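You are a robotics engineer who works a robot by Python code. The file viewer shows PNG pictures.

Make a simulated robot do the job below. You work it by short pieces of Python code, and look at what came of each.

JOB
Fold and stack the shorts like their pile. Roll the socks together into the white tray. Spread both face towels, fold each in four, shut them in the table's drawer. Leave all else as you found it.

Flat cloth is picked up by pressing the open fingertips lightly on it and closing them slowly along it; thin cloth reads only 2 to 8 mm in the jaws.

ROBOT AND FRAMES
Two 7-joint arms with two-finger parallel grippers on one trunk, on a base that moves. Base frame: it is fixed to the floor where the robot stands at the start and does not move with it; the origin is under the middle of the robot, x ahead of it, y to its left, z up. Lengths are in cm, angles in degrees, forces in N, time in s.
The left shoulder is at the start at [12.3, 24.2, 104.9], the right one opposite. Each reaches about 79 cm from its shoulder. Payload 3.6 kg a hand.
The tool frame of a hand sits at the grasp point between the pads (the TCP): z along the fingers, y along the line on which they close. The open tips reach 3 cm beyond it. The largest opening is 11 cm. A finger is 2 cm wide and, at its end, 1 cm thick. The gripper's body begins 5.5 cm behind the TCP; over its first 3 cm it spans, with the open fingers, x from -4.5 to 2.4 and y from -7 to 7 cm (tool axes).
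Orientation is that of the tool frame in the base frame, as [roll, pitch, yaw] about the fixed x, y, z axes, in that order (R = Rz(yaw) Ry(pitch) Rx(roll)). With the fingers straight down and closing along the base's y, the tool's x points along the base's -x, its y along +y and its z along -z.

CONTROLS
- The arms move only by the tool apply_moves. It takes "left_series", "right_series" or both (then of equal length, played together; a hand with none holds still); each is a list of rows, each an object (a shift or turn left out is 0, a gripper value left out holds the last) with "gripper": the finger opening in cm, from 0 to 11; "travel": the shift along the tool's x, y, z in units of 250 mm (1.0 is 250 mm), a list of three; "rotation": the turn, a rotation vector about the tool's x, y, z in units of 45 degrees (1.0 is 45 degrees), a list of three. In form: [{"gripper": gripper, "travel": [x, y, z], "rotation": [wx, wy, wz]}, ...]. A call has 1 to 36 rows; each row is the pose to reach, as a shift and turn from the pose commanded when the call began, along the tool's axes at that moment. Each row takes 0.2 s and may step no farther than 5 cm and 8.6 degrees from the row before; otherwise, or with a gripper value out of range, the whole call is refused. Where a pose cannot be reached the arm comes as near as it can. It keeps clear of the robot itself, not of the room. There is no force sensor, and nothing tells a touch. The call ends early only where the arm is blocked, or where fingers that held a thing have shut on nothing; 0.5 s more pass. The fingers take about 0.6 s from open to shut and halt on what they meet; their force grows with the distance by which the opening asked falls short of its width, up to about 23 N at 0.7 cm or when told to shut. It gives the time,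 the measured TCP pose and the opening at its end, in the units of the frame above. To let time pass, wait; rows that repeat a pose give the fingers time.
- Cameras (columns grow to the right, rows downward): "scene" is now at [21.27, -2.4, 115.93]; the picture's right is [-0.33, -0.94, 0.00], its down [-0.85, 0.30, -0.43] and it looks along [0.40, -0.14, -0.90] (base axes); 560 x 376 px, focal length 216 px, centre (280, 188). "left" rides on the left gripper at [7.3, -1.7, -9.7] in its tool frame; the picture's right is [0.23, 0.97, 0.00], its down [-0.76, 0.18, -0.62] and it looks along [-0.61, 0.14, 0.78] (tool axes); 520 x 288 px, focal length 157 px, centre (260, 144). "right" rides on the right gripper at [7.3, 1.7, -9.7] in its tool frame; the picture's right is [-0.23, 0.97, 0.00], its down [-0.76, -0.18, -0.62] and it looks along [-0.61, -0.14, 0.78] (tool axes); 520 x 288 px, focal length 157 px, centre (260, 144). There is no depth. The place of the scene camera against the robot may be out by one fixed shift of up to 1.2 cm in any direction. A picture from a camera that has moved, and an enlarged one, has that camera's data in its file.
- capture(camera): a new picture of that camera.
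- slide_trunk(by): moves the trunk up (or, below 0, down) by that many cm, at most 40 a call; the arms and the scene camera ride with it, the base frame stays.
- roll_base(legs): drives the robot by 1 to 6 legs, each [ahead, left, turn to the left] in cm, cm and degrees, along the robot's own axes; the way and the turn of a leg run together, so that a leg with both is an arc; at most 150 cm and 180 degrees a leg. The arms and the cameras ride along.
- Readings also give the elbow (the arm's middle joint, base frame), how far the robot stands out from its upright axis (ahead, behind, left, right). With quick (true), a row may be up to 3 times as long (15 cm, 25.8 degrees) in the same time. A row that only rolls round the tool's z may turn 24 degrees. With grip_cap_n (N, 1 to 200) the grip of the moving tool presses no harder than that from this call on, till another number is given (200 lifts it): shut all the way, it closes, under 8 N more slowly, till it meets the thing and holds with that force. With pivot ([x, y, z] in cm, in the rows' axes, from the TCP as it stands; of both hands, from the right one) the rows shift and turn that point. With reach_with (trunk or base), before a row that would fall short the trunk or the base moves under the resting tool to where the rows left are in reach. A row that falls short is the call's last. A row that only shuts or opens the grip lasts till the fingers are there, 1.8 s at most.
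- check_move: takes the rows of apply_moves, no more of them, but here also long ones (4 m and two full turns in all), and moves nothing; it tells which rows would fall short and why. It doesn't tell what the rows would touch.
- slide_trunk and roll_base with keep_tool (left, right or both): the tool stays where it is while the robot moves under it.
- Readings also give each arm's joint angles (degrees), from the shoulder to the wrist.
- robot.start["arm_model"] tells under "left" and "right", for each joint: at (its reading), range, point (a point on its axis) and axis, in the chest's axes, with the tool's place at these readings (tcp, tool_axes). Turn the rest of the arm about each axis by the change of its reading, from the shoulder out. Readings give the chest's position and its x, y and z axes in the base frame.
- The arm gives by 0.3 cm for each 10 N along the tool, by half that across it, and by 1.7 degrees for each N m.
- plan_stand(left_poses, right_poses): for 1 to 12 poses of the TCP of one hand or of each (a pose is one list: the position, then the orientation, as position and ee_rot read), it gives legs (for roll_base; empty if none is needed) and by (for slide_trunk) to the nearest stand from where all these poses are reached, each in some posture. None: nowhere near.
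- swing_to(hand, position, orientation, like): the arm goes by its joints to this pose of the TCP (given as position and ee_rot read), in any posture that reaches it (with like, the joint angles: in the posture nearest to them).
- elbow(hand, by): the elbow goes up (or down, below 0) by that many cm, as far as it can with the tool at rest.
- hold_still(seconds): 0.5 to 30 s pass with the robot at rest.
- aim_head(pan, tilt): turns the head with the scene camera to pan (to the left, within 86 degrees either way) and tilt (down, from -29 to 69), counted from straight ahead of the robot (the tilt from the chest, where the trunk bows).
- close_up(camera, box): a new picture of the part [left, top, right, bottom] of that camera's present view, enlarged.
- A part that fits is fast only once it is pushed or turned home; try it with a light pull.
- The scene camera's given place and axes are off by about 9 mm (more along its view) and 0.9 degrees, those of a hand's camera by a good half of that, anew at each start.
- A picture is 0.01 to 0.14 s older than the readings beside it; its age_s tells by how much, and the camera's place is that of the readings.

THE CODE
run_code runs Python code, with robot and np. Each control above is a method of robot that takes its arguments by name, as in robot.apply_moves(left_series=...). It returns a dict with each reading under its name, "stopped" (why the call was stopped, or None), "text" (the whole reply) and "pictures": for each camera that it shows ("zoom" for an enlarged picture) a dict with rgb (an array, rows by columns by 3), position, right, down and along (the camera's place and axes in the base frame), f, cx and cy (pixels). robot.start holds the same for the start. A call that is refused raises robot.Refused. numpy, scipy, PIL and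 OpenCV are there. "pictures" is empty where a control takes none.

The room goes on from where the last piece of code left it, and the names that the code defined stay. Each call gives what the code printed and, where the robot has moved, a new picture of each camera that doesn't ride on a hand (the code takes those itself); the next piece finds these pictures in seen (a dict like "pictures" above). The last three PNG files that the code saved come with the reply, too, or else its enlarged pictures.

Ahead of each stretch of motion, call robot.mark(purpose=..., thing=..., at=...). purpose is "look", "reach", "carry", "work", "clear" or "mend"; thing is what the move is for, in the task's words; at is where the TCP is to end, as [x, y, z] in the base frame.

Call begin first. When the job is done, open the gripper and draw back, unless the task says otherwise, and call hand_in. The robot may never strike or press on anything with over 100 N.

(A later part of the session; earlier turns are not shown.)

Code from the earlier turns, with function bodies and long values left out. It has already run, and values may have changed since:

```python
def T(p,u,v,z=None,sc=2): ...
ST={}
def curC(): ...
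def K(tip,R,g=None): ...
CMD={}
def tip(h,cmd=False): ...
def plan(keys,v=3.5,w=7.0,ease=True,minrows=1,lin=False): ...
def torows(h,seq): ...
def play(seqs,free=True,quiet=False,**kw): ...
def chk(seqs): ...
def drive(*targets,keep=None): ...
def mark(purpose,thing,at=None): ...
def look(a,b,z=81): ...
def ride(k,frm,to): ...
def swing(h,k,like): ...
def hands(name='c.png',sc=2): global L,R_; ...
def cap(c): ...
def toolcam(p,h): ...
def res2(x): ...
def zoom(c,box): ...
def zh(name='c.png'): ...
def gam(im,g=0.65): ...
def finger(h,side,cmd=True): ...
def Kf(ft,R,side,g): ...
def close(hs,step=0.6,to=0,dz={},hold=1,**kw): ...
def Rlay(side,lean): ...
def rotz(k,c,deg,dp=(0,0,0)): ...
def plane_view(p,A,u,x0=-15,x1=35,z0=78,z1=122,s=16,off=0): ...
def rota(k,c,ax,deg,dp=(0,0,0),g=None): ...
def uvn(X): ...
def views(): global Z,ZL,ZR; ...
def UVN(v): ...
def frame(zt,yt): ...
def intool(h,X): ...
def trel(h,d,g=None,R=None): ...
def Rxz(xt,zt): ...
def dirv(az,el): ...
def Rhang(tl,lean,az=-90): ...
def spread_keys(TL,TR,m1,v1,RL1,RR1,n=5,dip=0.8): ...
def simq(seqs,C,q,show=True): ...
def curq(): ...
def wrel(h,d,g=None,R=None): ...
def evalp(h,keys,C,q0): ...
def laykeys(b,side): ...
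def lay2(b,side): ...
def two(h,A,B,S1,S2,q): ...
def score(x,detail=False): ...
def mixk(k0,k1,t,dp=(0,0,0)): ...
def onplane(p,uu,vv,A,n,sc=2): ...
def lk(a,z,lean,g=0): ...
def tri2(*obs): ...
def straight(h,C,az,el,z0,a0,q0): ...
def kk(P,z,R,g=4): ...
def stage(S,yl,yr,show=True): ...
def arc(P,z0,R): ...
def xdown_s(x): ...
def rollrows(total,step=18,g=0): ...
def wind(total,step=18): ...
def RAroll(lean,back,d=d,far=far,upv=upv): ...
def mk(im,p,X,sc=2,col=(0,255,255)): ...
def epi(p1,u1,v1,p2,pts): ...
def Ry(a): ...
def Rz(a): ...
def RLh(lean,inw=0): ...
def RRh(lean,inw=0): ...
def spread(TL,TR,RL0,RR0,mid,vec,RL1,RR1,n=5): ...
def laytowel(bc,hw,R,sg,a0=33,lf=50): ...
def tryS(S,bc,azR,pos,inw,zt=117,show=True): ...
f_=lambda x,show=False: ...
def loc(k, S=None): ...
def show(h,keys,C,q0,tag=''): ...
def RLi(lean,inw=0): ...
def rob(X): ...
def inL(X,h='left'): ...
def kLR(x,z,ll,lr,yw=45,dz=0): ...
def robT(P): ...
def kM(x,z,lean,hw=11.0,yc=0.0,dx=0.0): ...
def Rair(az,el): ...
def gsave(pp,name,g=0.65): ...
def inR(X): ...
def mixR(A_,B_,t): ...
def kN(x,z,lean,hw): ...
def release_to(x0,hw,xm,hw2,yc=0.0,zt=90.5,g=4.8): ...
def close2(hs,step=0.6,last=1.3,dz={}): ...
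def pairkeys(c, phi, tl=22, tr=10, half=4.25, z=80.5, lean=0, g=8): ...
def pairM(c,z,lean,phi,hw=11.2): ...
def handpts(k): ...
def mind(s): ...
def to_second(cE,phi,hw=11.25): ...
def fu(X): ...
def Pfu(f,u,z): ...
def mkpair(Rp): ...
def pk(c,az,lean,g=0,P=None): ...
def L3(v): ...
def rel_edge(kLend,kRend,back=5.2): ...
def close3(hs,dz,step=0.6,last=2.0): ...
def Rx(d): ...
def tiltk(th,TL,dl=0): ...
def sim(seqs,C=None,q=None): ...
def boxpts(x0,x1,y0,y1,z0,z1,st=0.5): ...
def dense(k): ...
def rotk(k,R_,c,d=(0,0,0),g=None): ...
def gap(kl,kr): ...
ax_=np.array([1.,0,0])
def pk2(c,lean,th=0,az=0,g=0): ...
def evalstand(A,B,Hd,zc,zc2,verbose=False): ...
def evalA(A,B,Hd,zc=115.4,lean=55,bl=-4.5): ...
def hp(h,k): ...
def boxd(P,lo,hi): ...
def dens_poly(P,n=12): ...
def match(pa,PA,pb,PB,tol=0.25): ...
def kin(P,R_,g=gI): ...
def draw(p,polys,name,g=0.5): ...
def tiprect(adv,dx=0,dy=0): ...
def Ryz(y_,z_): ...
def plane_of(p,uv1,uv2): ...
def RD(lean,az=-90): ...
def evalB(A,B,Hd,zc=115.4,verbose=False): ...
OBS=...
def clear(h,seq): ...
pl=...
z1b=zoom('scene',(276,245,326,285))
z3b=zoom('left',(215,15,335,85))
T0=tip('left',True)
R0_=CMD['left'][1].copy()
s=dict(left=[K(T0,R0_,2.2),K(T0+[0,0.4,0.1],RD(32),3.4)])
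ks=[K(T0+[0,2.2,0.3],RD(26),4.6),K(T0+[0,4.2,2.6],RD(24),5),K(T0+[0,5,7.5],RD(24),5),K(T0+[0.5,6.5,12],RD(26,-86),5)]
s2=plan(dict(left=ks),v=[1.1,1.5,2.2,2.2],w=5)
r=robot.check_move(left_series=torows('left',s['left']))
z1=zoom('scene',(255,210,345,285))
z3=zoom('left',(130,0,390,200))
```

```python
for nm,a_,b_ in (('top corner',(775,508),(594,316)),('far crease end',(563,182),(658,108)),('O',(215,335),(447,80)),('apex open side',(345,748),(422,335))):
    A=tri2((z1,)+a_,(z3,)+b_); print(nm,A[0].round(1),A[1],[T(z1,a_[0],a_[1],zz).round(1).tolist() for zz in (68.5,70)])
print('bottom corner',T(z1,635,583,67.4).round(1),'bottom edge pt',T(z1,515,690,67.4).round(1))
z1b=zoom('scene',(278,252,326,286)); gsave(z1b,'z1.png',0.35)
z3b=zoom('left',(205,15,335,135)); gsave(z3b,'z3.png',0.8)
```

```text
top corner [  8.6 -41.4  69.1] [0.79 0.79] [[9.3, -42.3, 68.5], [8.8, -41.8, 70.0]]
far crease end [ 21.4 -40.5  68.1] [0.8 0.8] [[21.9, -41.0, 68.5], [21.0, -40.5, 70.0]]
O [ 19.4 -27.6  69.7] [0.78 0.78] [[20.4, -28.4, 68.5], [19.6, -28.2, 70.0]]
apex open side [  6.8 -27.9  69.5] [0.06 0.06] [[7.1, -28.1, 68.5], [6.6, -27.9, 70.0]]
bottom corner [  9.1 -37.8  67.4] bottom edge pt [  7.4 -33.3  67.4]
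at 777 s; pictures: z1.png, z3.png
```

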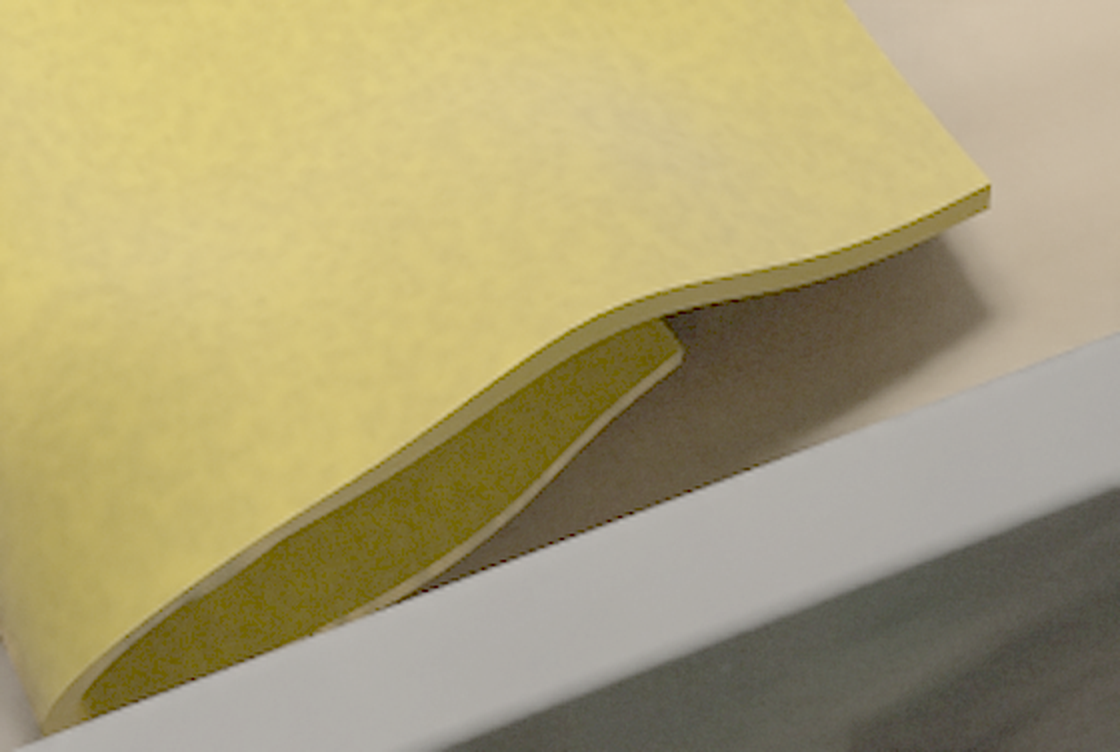

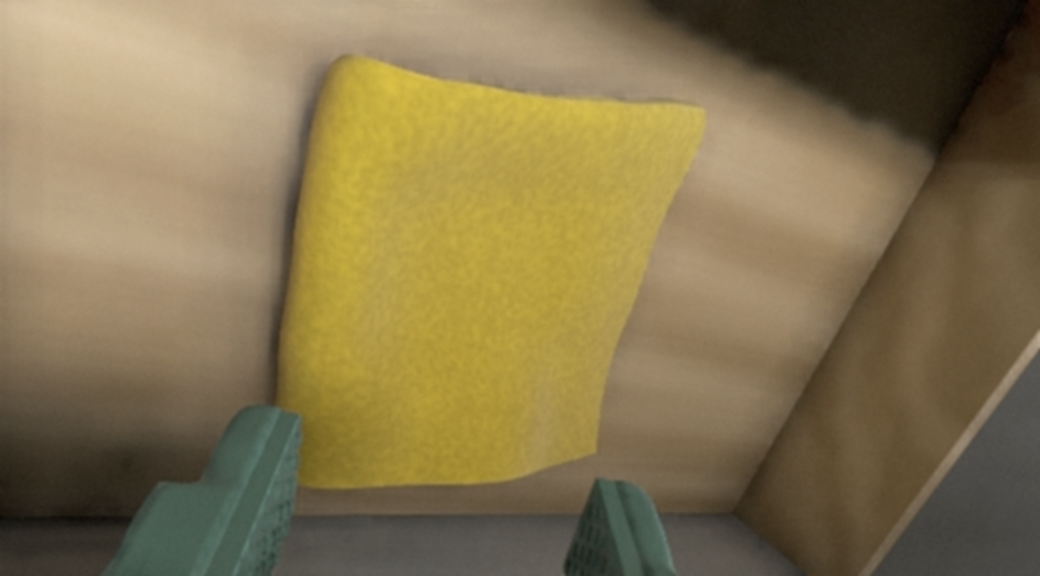

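```python
O1,n1=plane_of(pl,(476,5),(472,60)); O2,n2=plane_of(z3b,(1010,35),(738,514))
print('right wall/floor',np.linalg.solve(np.array([n1,n2,[1,0,0]]),[n1@O1,n2@O2,20]).round(2))
O1,n1=plane_of(pl,(582,3),(562,85)); O2,n2=plane_of(z3,(938,140),(750,398))
print('right wall top',np.linalg.solve(np.array([n1,n2,[1,0,0]]),[n1@O1,n2@O2,20]).round(2))
print('left wall/floor at z67.1',[T(z3,u,v,67.1).round(1) for u,v in ((133,10),(183,352))],'left wall top inner at 75.7',[T(z3,u,v,75.7).round(1) for u,v in ((100,10),(175,470))])
for zz in (69,70): print(zz,[T(z3b,u,v,zz).round(1).tolist() for u,v in ((345,55),(704,108),(597,451),(300,487),(278,380))])
```

```text
right wall/floor [ 20.   -56.66  65.59]
right wall top [ 20.   -57.28  74.14]
left wall/floor at z67.1 [array([ 18. , -16.3,  67.1]), array([  4. , -16.1,  67.1])] left wall top inner at 75.7 [array([ 18.6, -16.5,  75.7]), array([  4. , -16.1,  75.7])]
69 [[19.1, -26.9, 69.0], [20.9, -38.9, 69.0], [8.5, -40.6, 69.0], [6.4, -27.7, 69.0], [10.3, -26.4, 69.0]]
70 [[19.2, -26.5, 70.0], [20.9, -38.0, 70.0], [9.0, -39.6, 70.0], [7.0, -27.3, 70.0], [10.8, -26.0, 70.0]]
at 777 s; pictures: none, as the robot has not moved
```

```python
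RP=Rz(3)@RLh(0)
ks=[K((14.0,-29.5,77.5),mixR(CMD['left'][1],RP,0.7),6.5),K((14.2,-33.6,71.5),RP,6.5),K((14.2,-33.8,67.9),RP,6.5)]
s=plan(dict(left=ks),v=[3,2.2,1.1],w=8); sim(s); print(clear('left',s['left']))
show('left',ks[-1:],curC(),evalp('left',ks[:2],curC(),ST['left_joint angles'])['q'])
r=robot.check_move(left_series=torows('left',s['left'])); print(r['text'][:300],len(s['left']))
```

```text
left max elbow b 13 min -7, minz 96 maxerr 0.0 minmarg 23
{'table': np.float64(4.1), 'pile': np.float64(6.6), 'front': np.float64(2.6), 'wallL': np.float64(5.6), 'wallR': np.float64(17.1), 'floor': np.float64(0.8)}
    left 0 err0.0 marg23 elb [ 7. -7. 96.] b[-7,-7] [ 62.   0. -77.  60.  81. -97.  22.]
every row is in reach 17
at 777 s; pictures: scene
```

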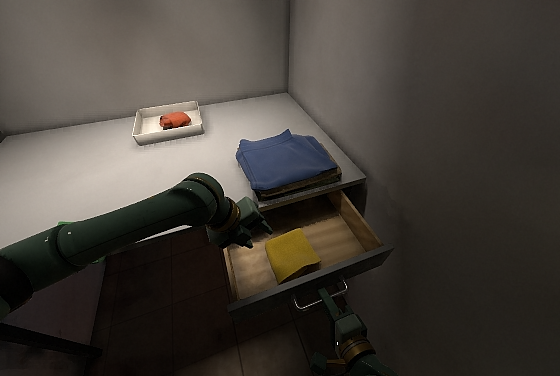

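```python
mark('mend','yellow face towel',ks[-1][0]); play(s,free=False)
z1=zoom('scene',(255,210,345,285)); gsave(z1,'z1.png',0.45)
z3=zoom('left',(110,0,410,200)); gsave(z3,'z3.png',0.8)
```

```text
rows 17 t 781.0
  left tip [ 14.22 -33.9   68.19] d [ 0.03 -0.11  0.29] dR0.4 w 6.29 elb [ 7. -7. 97.] q [63, 0, -79, 60, 82, -96, 22]
at 781 s; pictures: scene, z1.png, z3.png
```

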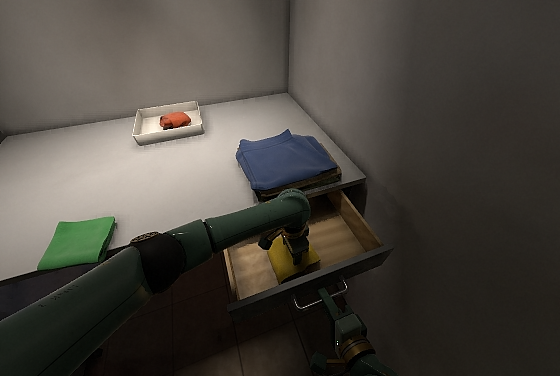

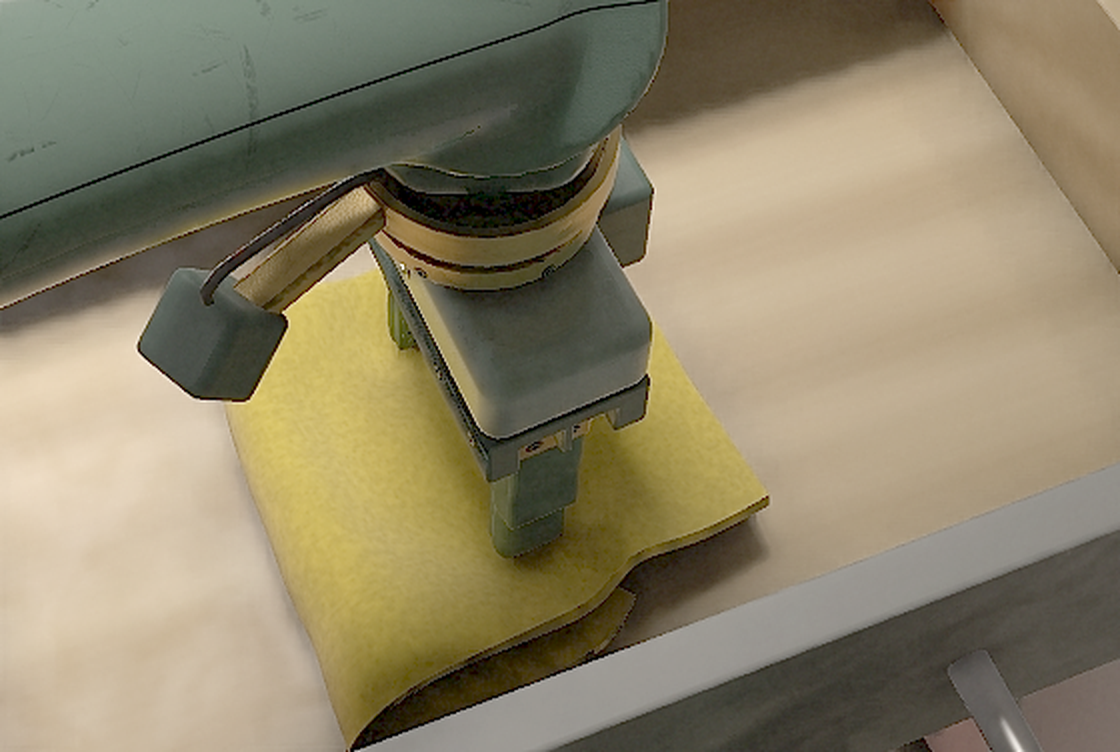

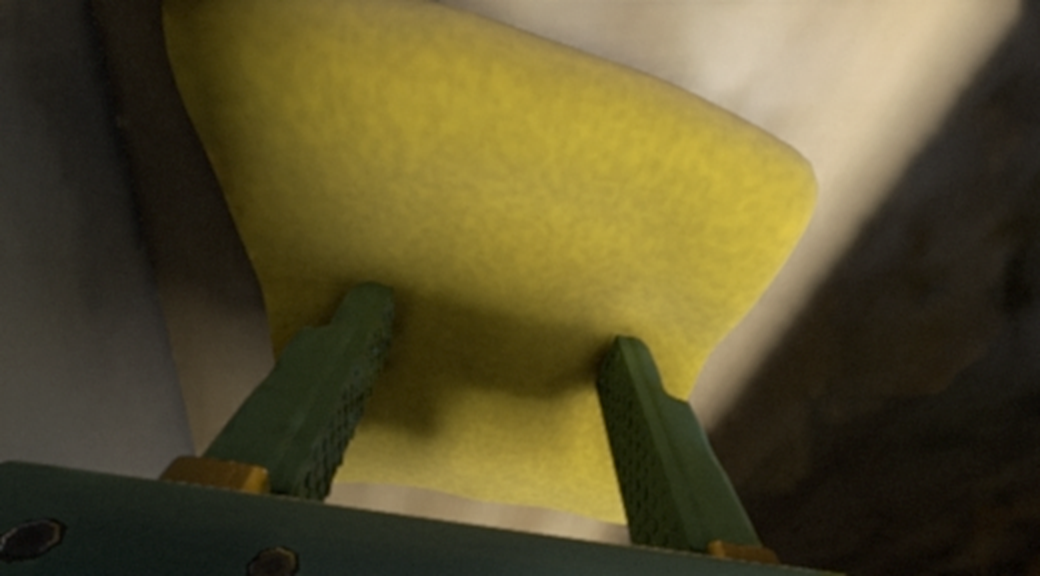

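```python
s=dict(left=[K((14.2,b_,68.08),RP,6.5) for b_ in (-33.7,-33.1,-32.4,-31.8)])
mark('mend','yellow face towel',s['left'][-1][0]); play(s,free=False)
z1=zoom('scene',(265,235,335,287)); gsave(z1,'z1.png',0.4)
z3=zoom('left',(110,0,410,200)); gsave(z3,'z3.png',0.8)
```

```text
rows 4 t 782.1
  left tip [ 14.21 -32.03  68.33] d [ 0.01 -0.21  0.25] dR0.4 w 6.29 elb [ 8. -4. 96.] q [63, 5, -79, 67, 83, -98, 24]
at 782 s; pictures: scene, z1.png, z3.png
```

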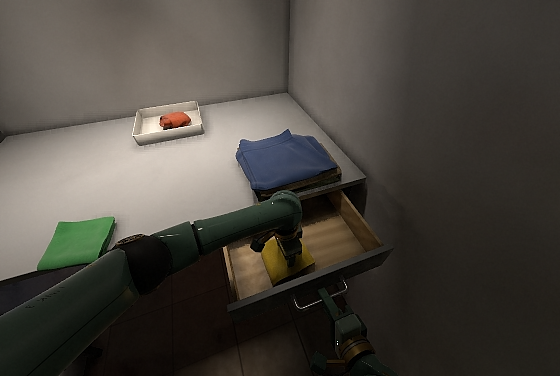

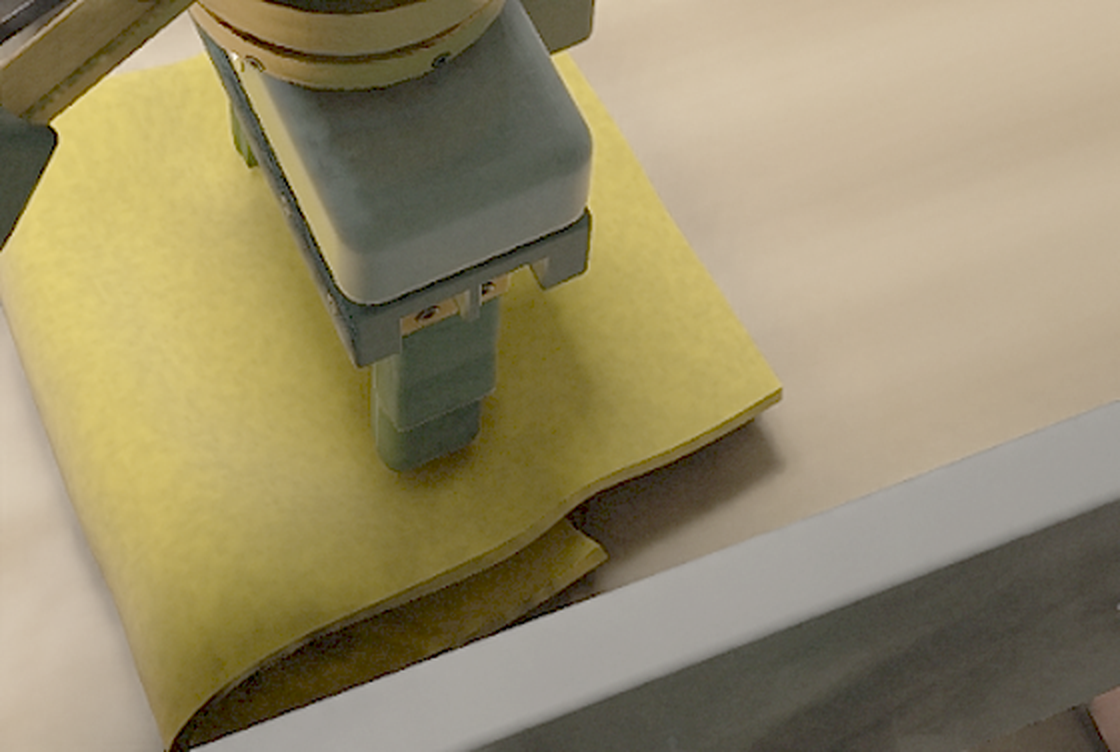

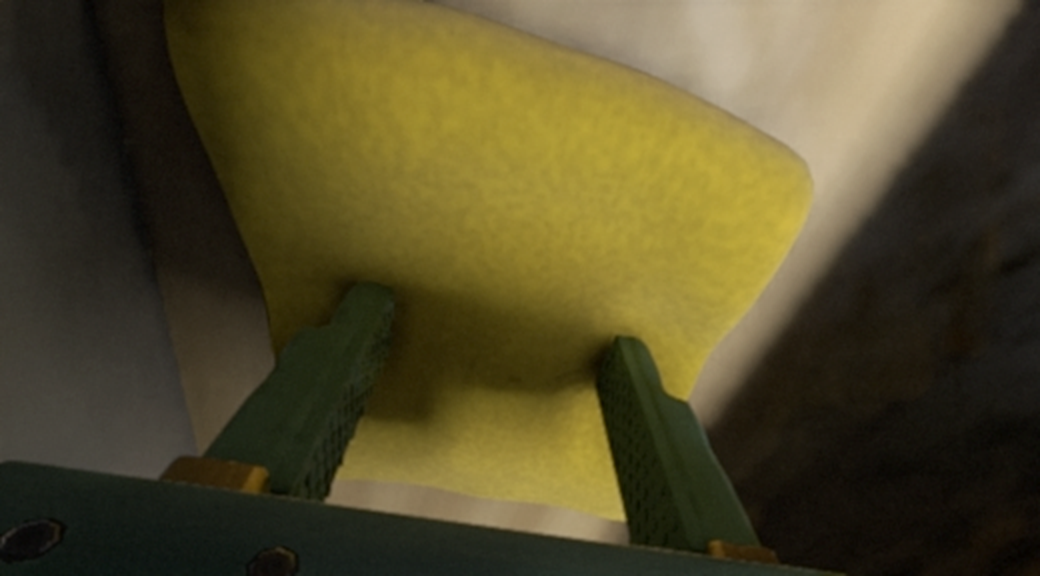

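```python
RP2=Rz(4)@RLh(0)
ks=[K((14.3,-32.3,71.0),RP,7),K((14.7,-39.5,71.5),RP2,7.8),K((14.7,-41.0,69.3),RP2,7.8),K((14.7,-41.0,67.2),RP2,7.8)]
s=plan(dict(left=ks),v=[1.6,2.6,1.6,0.9],w=6); sim(s); print(clear('left',s['left']))
r=robot.check_move(left_series=torows('left',s['left'])); print(r['text'][:300],len(s['left']))
if 'every row is in reach' in r['text']:
    mark('mend','yellow face towel',ks[-1][0]); play(s,free=False)
    z1=zoom('scene',(265,225,345,287)); gsave(z1,'z1.png',0.4)
    z3=zoom('left',(90,0,430,200)); gsave(z3,'z3.png',0.7)
```

```text
left max elbow b -4 min -17, minz 97 maxerr 0.5 minmarg 2
{'table': np.float64(3.5), 'pile': np.float64(6.0), 'front': np.float64(2.6), 'wallL': np.float64(5.9), 'wallR': np.float64(9.8), 'floor': np.float64(0.1)}
left hand would fall short: row 11 (row 11: joint 2 at its end (1 is at the shoulder); short by 0.4 cm and 0.0 degrees; the last pose is in reach with the trunk moved by -10.0 cm; with reach_with the robot looks for a place from which the rows are in reach) 11
at 782 s; pictures: scene
```

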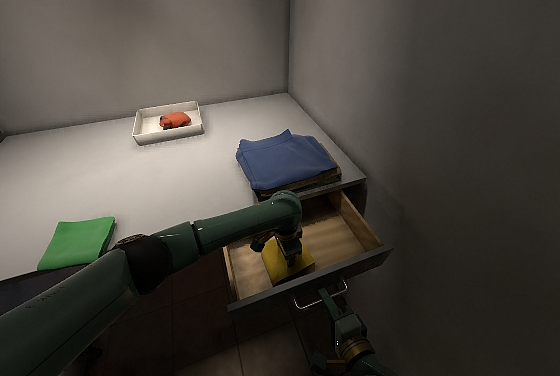

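```python
RP2=Rz(4)@RLh(0,12)
ks=[K((14.3,-32.3,71.0),mixR(RP,RP2,0.2),7),K((14.7,-39.5,71.5),RP2,7.8),K((14.7,-41.2,69.5),RP2,7.8),K((14.7,-41.2,67.3),RP2,7.8)]
s=plan(dict(left=ks),v=[1.6,2.6,1.6,0.9],w=6); sim(s); print(clear('left',s['left']))
r=robot.check_move(left_series=torows('left',s['left'])); print(r['text'][:300],len(s['left']))
if 'every row is in reach' in r['text']:
    mark('mend','yellow face towel',ks[-1][0]); play(s,free=False)
    z1=zoom('scene',(265,225,345,287)); gsave(z1,'z1.png',0.4)
    z3=zoom('left',(90,0,430,200)); gsave(z3,'z3.png',0.7)
```

```text
left max elbow b -3 min -11, minz 96 maxerr 0.0 minmarg 15
{'table': np.float64(3.6), 'pile': np.float64(6.1), 'front': np.float64(2.6), 'wallL': np.float64(5.8), 'wallR': np.float64(11.5), 'floor': np.float64(0.0)}
every row is in reach 11
rows 11 t 784.6
  left tip [ 14.72 -41.23  67.33] d [ 0.03 -0.04  0.04] dR0.4 w 7.75 elb [  5. -11.  97.] q [62, -8, -75, 46, 74, -78, 9]
at 785 s; pictures: scene, z1.png, z3.png
```

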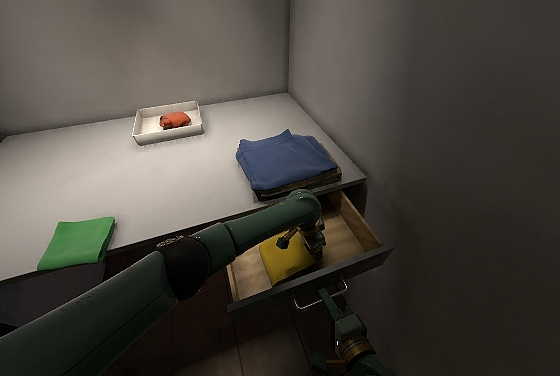

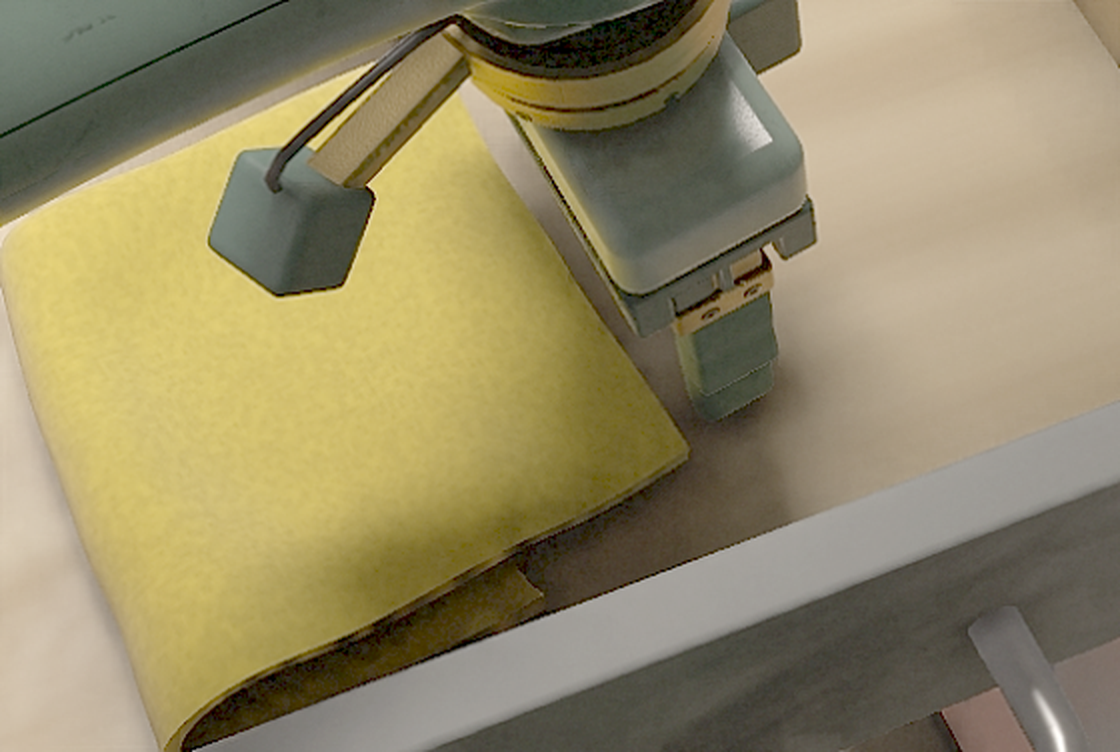

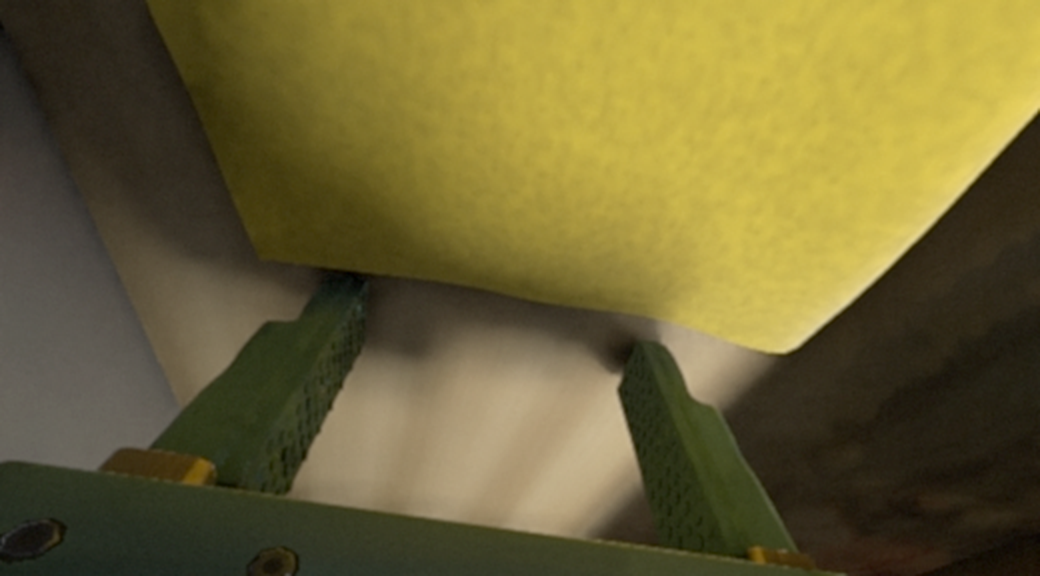

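```python
print('before: bottom',T(z1,542,597,67.5).round(1),'top',T(z1,689,453,69).round(1))
s=dict(left=[K((14.7,b_,67.25),RP2,7.8) for b_ in (-40.6,-39.8,-39.0,-38.3,-37.9)])
mark('mend','yellow face towel',s['left'][-1][0]); play(s,free=False)
z1=zoom('scene',(255,225,335,287)); gsave(z1,'z1.png',0.4)
z3=zoom('left',(90,0,430,200)); gsave(z3,'z3.png',0.7)
```

```text
before: bottom [  7.8 -35.9  67.5] top [  9.3 -40.3  69. ]
rows 5 t 785.9
  left tip [ 14.73 -37.9   67.24] d [ 0.03 -0.01 -0.  ] dR0.4 w 7.75 elb [ 6. -6. 96.] q [60, 0, -75, 59, 74, -81, 14]
at 786 s; pictures: scene, z1.png, z3.png
```

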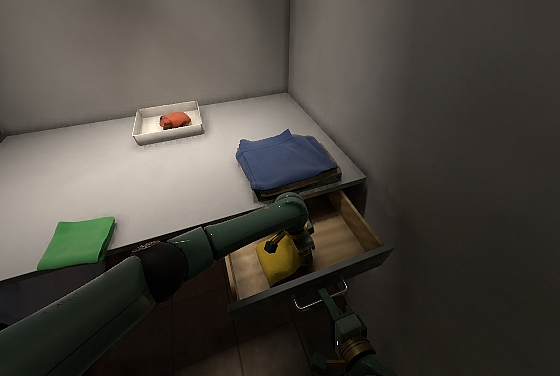

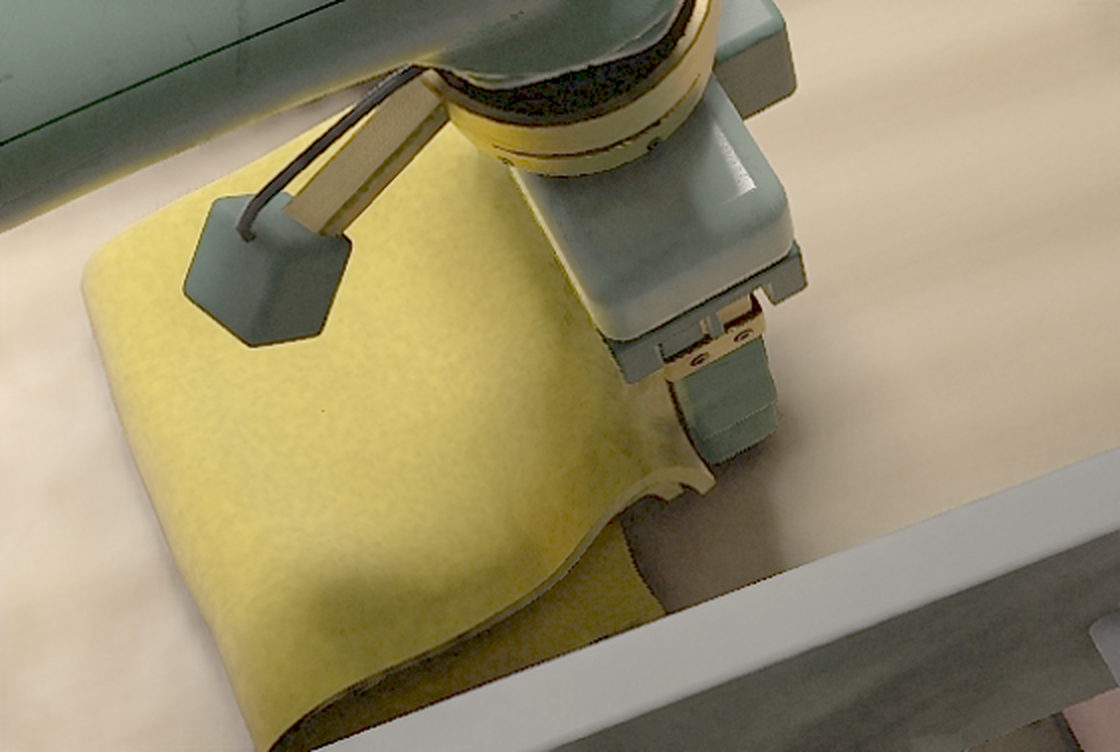

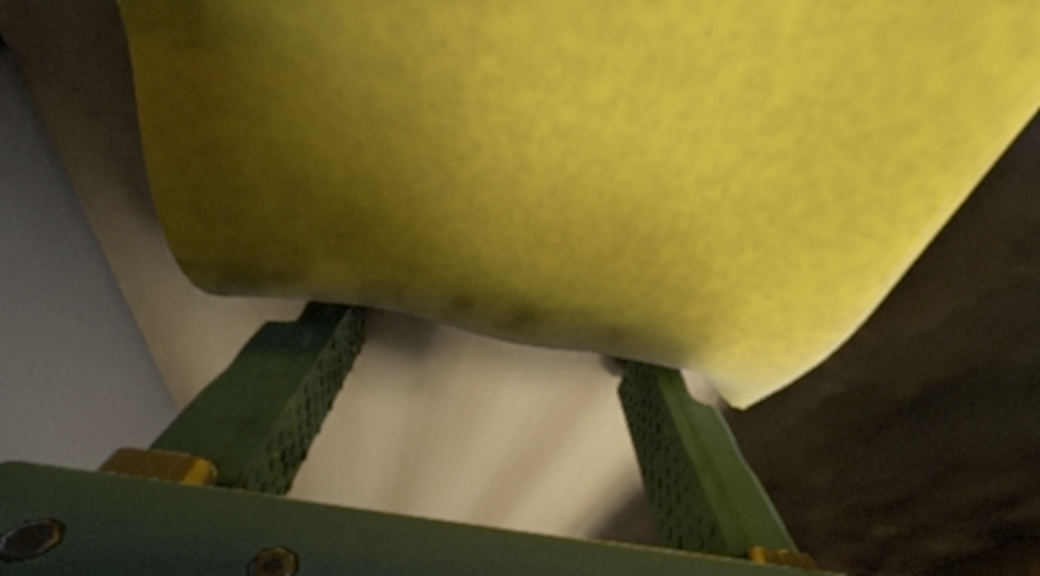

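```python
print('bottom edge',[T(z1,u,v,67.5).round(1).tolist() for u,v in ((622,525),(640,575),(665,612))])
print('L4 corner',T(z1,712,490,67.6).round(1),'L3 corner',T(z1,678,497,67.4).round(1))
print('fold silhouette',[T(z1,u,v,69).round(1).tolist() for u,v in ((83,285),(165,530),(265,745))])
for a_ in (7.5,8.5): print('arch side edge a=',a_,[onplane(z1,u,v,(a_,0,0),ax_).round(1).tolist()[1:] for u,v in ((270,748),(330,695),(450,645),(545,580),(610,520),(650,490))])
```

```text
bottom edge [[9.7, -35.7, 67.5], [8.5, -35.6, 67.5], [7.4, -35.8, 67.5]]
L4 corner [  9.8 -38.1  67.6] L3 corner [ 10.  -37.3  67.4]
fold silhouette [[19.5, -25.0, 69.0], [12.7, -25.1, 69.0], [7.2, -25.8, 69.0]]
arch side edge a= 7.5 [[-26.0, 68.0], [-27.5, 69.8], [-30.3, 70.1], [-32.6, 71.9], [-34.0, 73.9], [-34.9, 74.7]]
arch side edge a= 8.5 [[-26.2, 65.1], [-27.8, 67.0], [-30.8, 67.4], [-33.1, 69.2], [-34.6, 71.3], [-35.5, 72.1]]
at 786 s; pictures: none, as the robot has not moved
```

```python
s=dict(left=[K((14.7,b_,z_),RP2,7.8) for b_,z_ in ((-37.4,67.25),(-36.8,67.3),(-36.3,67.4),(-35.9,67.5))])
mark('mend','yellow face towel',s['left'][-1][0]); play(s,free=False)
z1=zoom('scene',(250,225,330,287)); gsave(z1,'z1.png',0.4)
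z3=zoom('left',(60,0,460,220)); gsave(z3,'z3.png',0.7)
```

```text
rows 4 t 787.0
  left tip [ 14.7  -35.98  67.52] d [ 0.   -0.09  0.03] dR0.4 w 7.75 elb [ 7. -4. 95.] q [59, 4, -75, 65, 74, -83, 16]
at 787 s; pictures: scene, z1.png, z3.png
```

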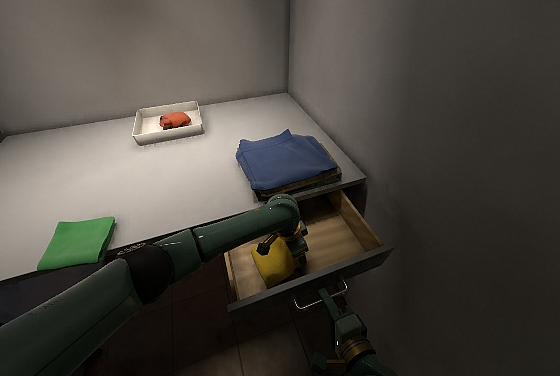

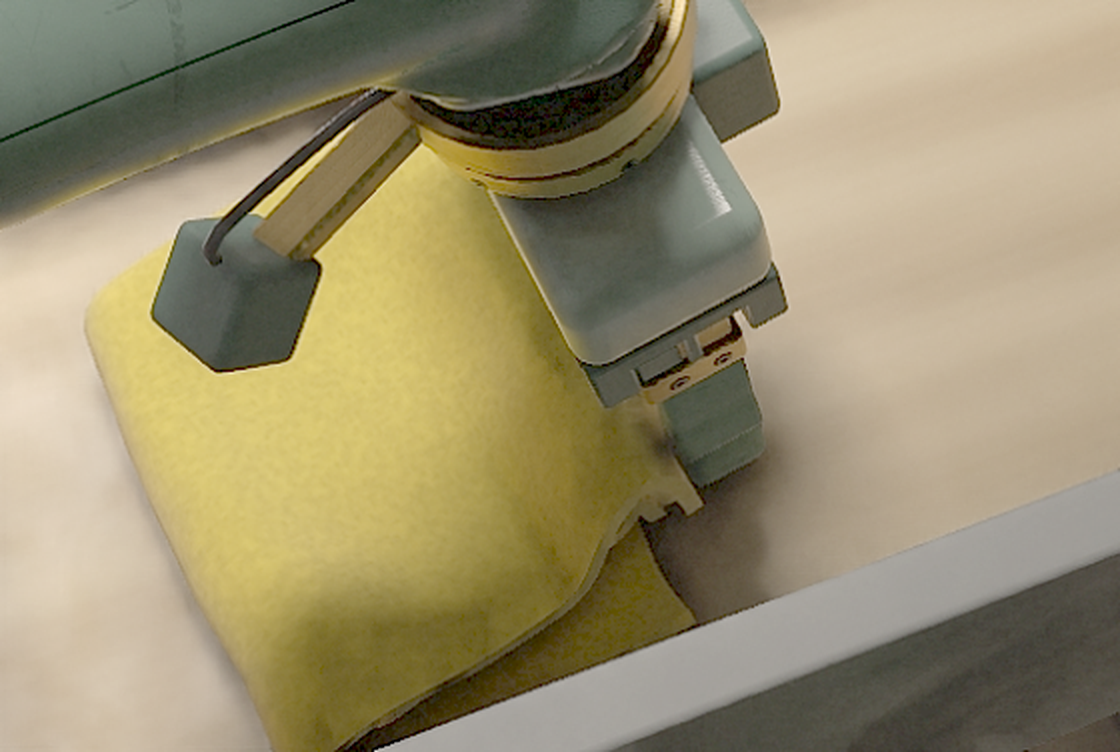

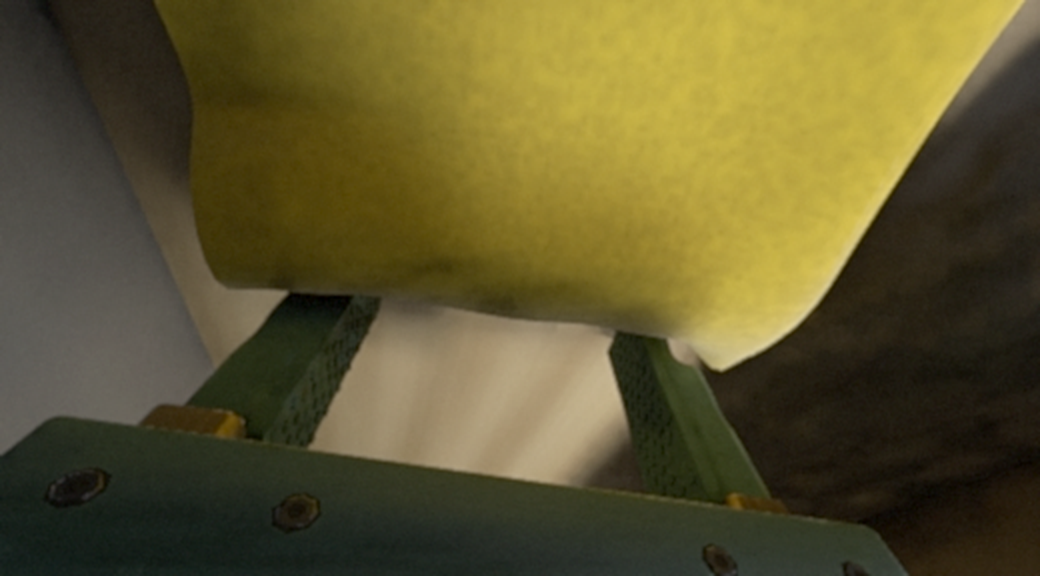

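```python
ks=[K((14.7,-37.3,69.0),RP2,7.8),K((14.9,-37.0,75),RP2,7.5),K((16,-28,84),Rz(0)@RLh(12,10),6.5)]
s=plan(dict(left=ks),v=[1.2,2.4,3],w=7); sim(s); print(clear('left',s['left']))
r=robot.check_move(left_series=torows('left',s['left'])); print(r['text'][:300],len(s['left']))
if 'every row is in reach' in r['text']:
    mark('clear','yellow face towel',ks[-1][0]); play(s)
    z1=zoom('scene',(245,220,330,290)); gsave(z1,'z1.png',0.45)
    z3=zoom('left',(170,0,370,160)); gsave(z3,'z3.png',0.7)
```

```text
left max elbow b 5 min -5, minz 95 maxerr 0.0 minmarg 26
{'table': np.float64(3.6), 'pile': np.float64(5.9), 'front': np.float64(2.9), 'wallL': np.float64(6.8), 'wallR': np.float64(15.7), 'floor': np.float64(0.4)}
every row is in reach 10
rows 10 t 789.6
  left tip [ 16.04 -28.    84.09] d [0.04 0.   0.09] dR0.2 w 6.46 elb [ 13.   5. 102.] q [73, 24, -76, 106, 89, -110, 41]
at 790 s; pictures: scene, z1.png, z3.png
```

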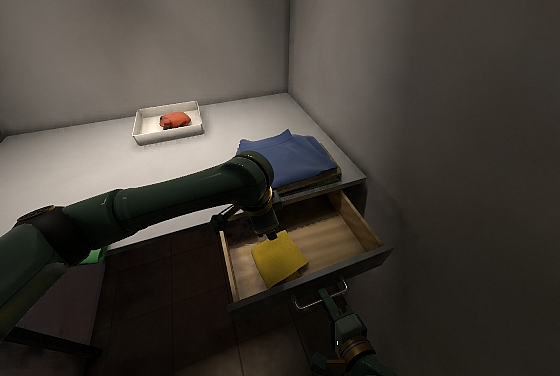

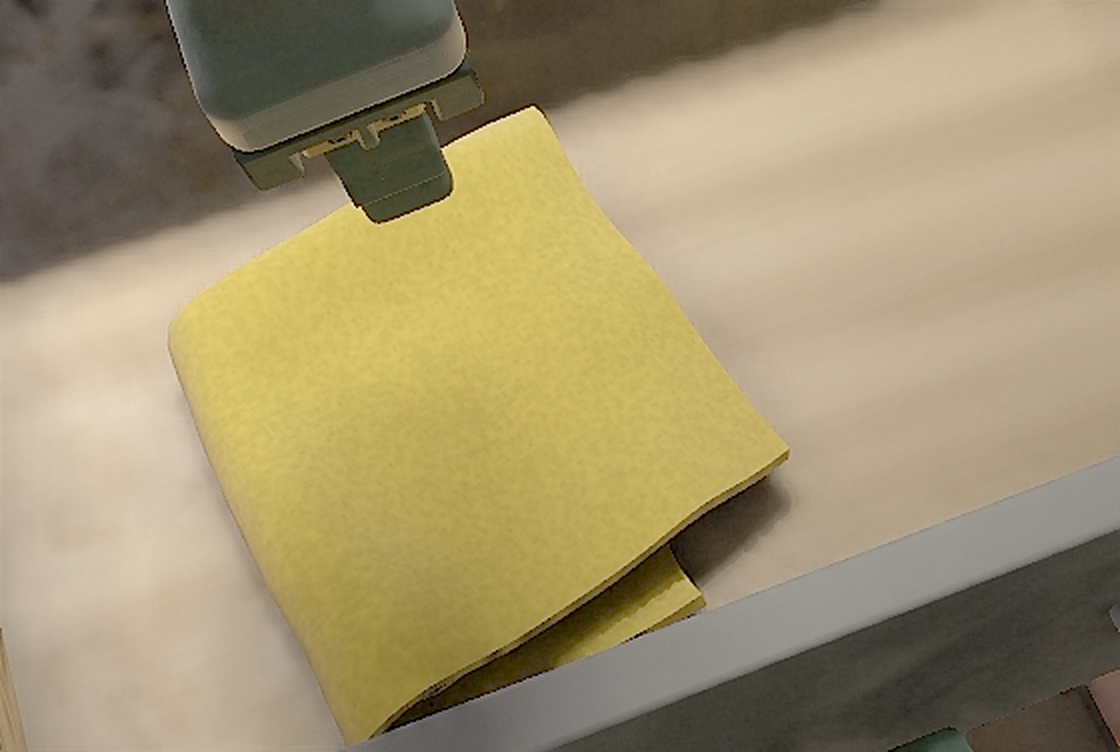

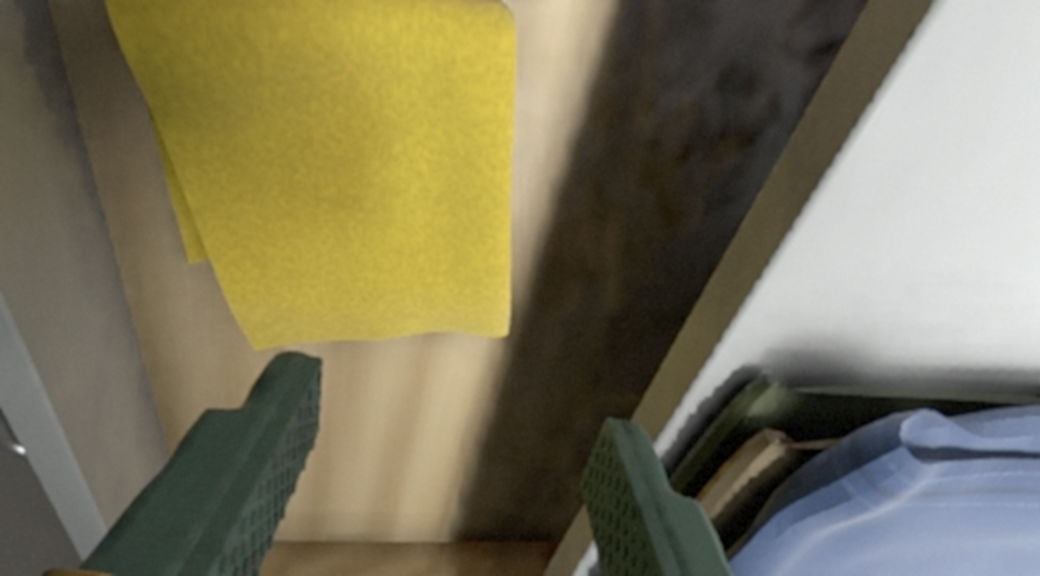

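```python
print('scene: top',[T(z1,789,456,z).round(1).tolist() for z in (68,69)],'bottom',T(z1,706,604,67.4).round(1),'crease end',T(z1,538,108,69).round(1),'fold',[T(z1,u,v,69).round(1).tolist() for u,v in ((170,335),(260,575),(345,742))])
print('left: top',[T(z3,255,350,z).round(1).tolist() for z in (68,69)],'bottom',T(z3,189,263,67.3).round(1),'crease end',T(z3,508,336,69).round(1),'O',T(z3,510,10,69.5).round(1))
print('tri top',tri2((z1,789,456),(z3,255,350)),'bottom',tri2((z1,706,604),(z3,189,263)))
z1b=zoom('scene',(270,252,316,284)); gsave(z1b,'z1.png',0.35)
pl=cap('left'); gsave(pl,'z3.png',0.7)
```

```text
scene: top [[10.3, -38.7, 68.0], [9.9, -38.4, 69.0]] bottom [  7.5 -35.   67.4] crease end [ 22.6 -35.9  69. ] fold [[19.1, -23.4, 69.0], [11.6, -24.0, 69.0], [6.9, -24.8, 69.0]]
left: top [[9.7, -37.6, 68.0], [9.8, -36.9, 69.0]] bottom [  7.1 -33.8  67.3] crease end [ 22.1 -34.7  69. ] O [ 18.8 -22.3  69.5]
tri top (array([  9.95, -38.3 ,  67.82]), array([0.57, 0.57])) bottom (array([  7.31, -34.58,  67.  ]), array([0.62, 0.62]))
at 790 s; pictures: z1.png, z3.png
```

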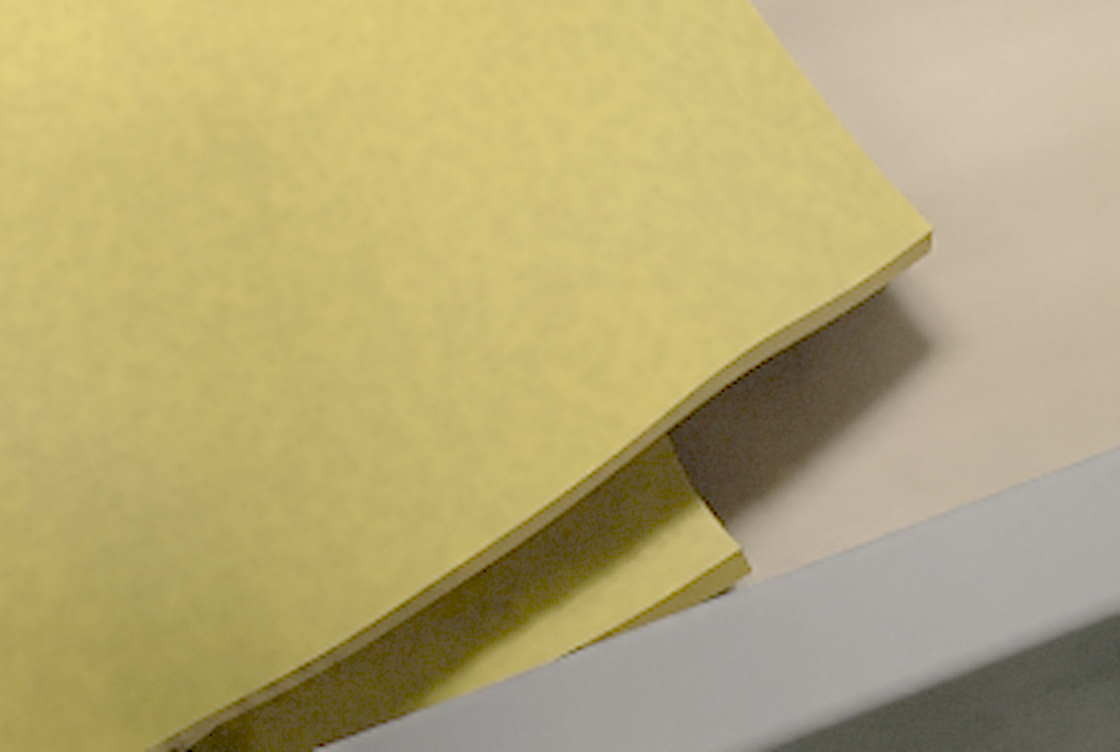

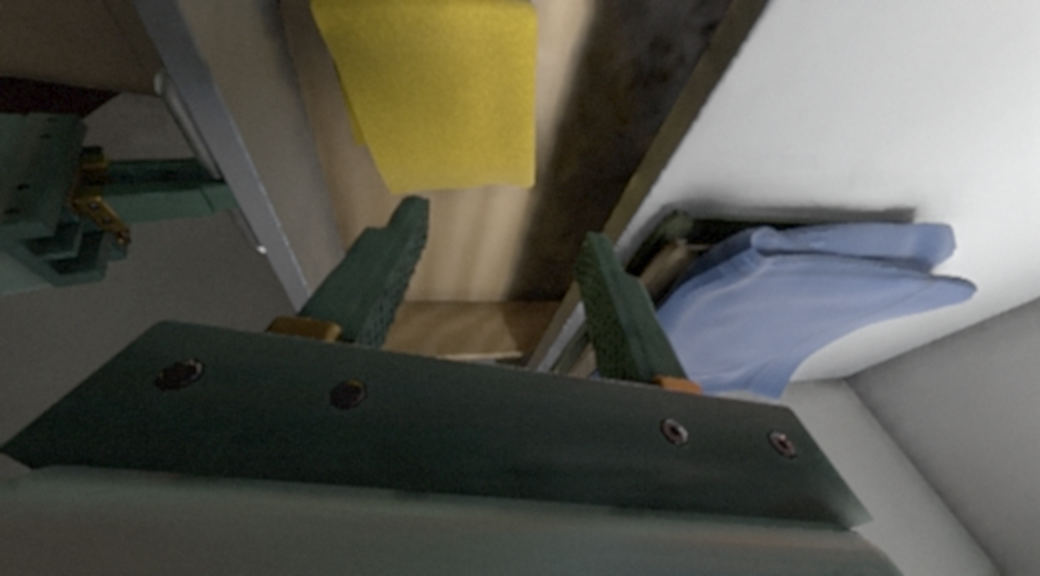

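```python
OBS['wallL']=((4.4,-16.6,66.5),(40,-15.0,75.9))
def kP(a_,b_,z_,yaw,g=6.7): return K((a_,b_,z_),Rz(yaw)@RLh(0),g)
ks=[kP(14.4,-29,74,13),kP(14.2,-29.05,70.5,15),kP(14.2,-29.05,68.3,15)]
s=plan(dict(left=ks),v=[2.8,1.8,0.9],w=7); sim(s); print(clear('left',s['left']))
drag=[kP(14.2,-22.6,68.3,9),kP(13.6,-19.3,68.3,0)]
print(clear('left',drag)); show('left',ks[-1:]+drag,curC(),evalp('left',ks[:2],curC(),ST['left_joint angles'])['q'])
r=robot.check_move(left_series=torows('left',s['left'])); print(r['text'][:300],len(s['left']))
if 'every row is in reach' in r['text']:
    mark('mend','yellow face towel',ks[-1][0]); play(s,free=False)
    z1=zoom('scene',(220,220,320,295)); gsave(z1,'z1.png',0.45)
    pl=cap('left'); gsave(pl,'z3.png',0.7)
```

```text
left max elbow b 4 min -1, minz 96 maxerr 0.0 minmarg 34
{'table': np.float64(3.4), 'pile': np.float64(5.8), 'front': np.float64(2.3), 'wallL': np.float64(4.5), 'wallR': np.float64(20.6), 'floor': np.float64(1.2)}
{'table': np.float64(3.7), 'pile': np.float64(6.2), 'front': np.float64(2.1), 'wallL': np.float64(0.9), 'wallR': np.float64(27.7), 'floor': np.float64(1.2)}
    left 0 err0.0 marg34 elb [ 8. -1. 96.] b[-1,-1] [ 62.  11. -79.  74.  83. -99.  38.]
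    left 1 err0.0 marg40 elb [ 9.  5. 96.] b[2,5] [ 59.  23. -79.  87.  83. -99.  33.]
    left 2 err0.0 marg50 elb [ 9.  9. 96.] b[9,9] [ 58.  29. -80.  94.  83. -98.  25.]
every row is in reach 10
rows 10 t 792.0
  left tip [ 14.23 -29.06  68.36] d [ 0.03 -0.02  0.06] dR0.2 w 6.49 elb [ 8. -1. 96.] q [62, 10, -80, 74, 83, -99, 38]
at 792 s; pictures: scene, z1.png, z3.png
```

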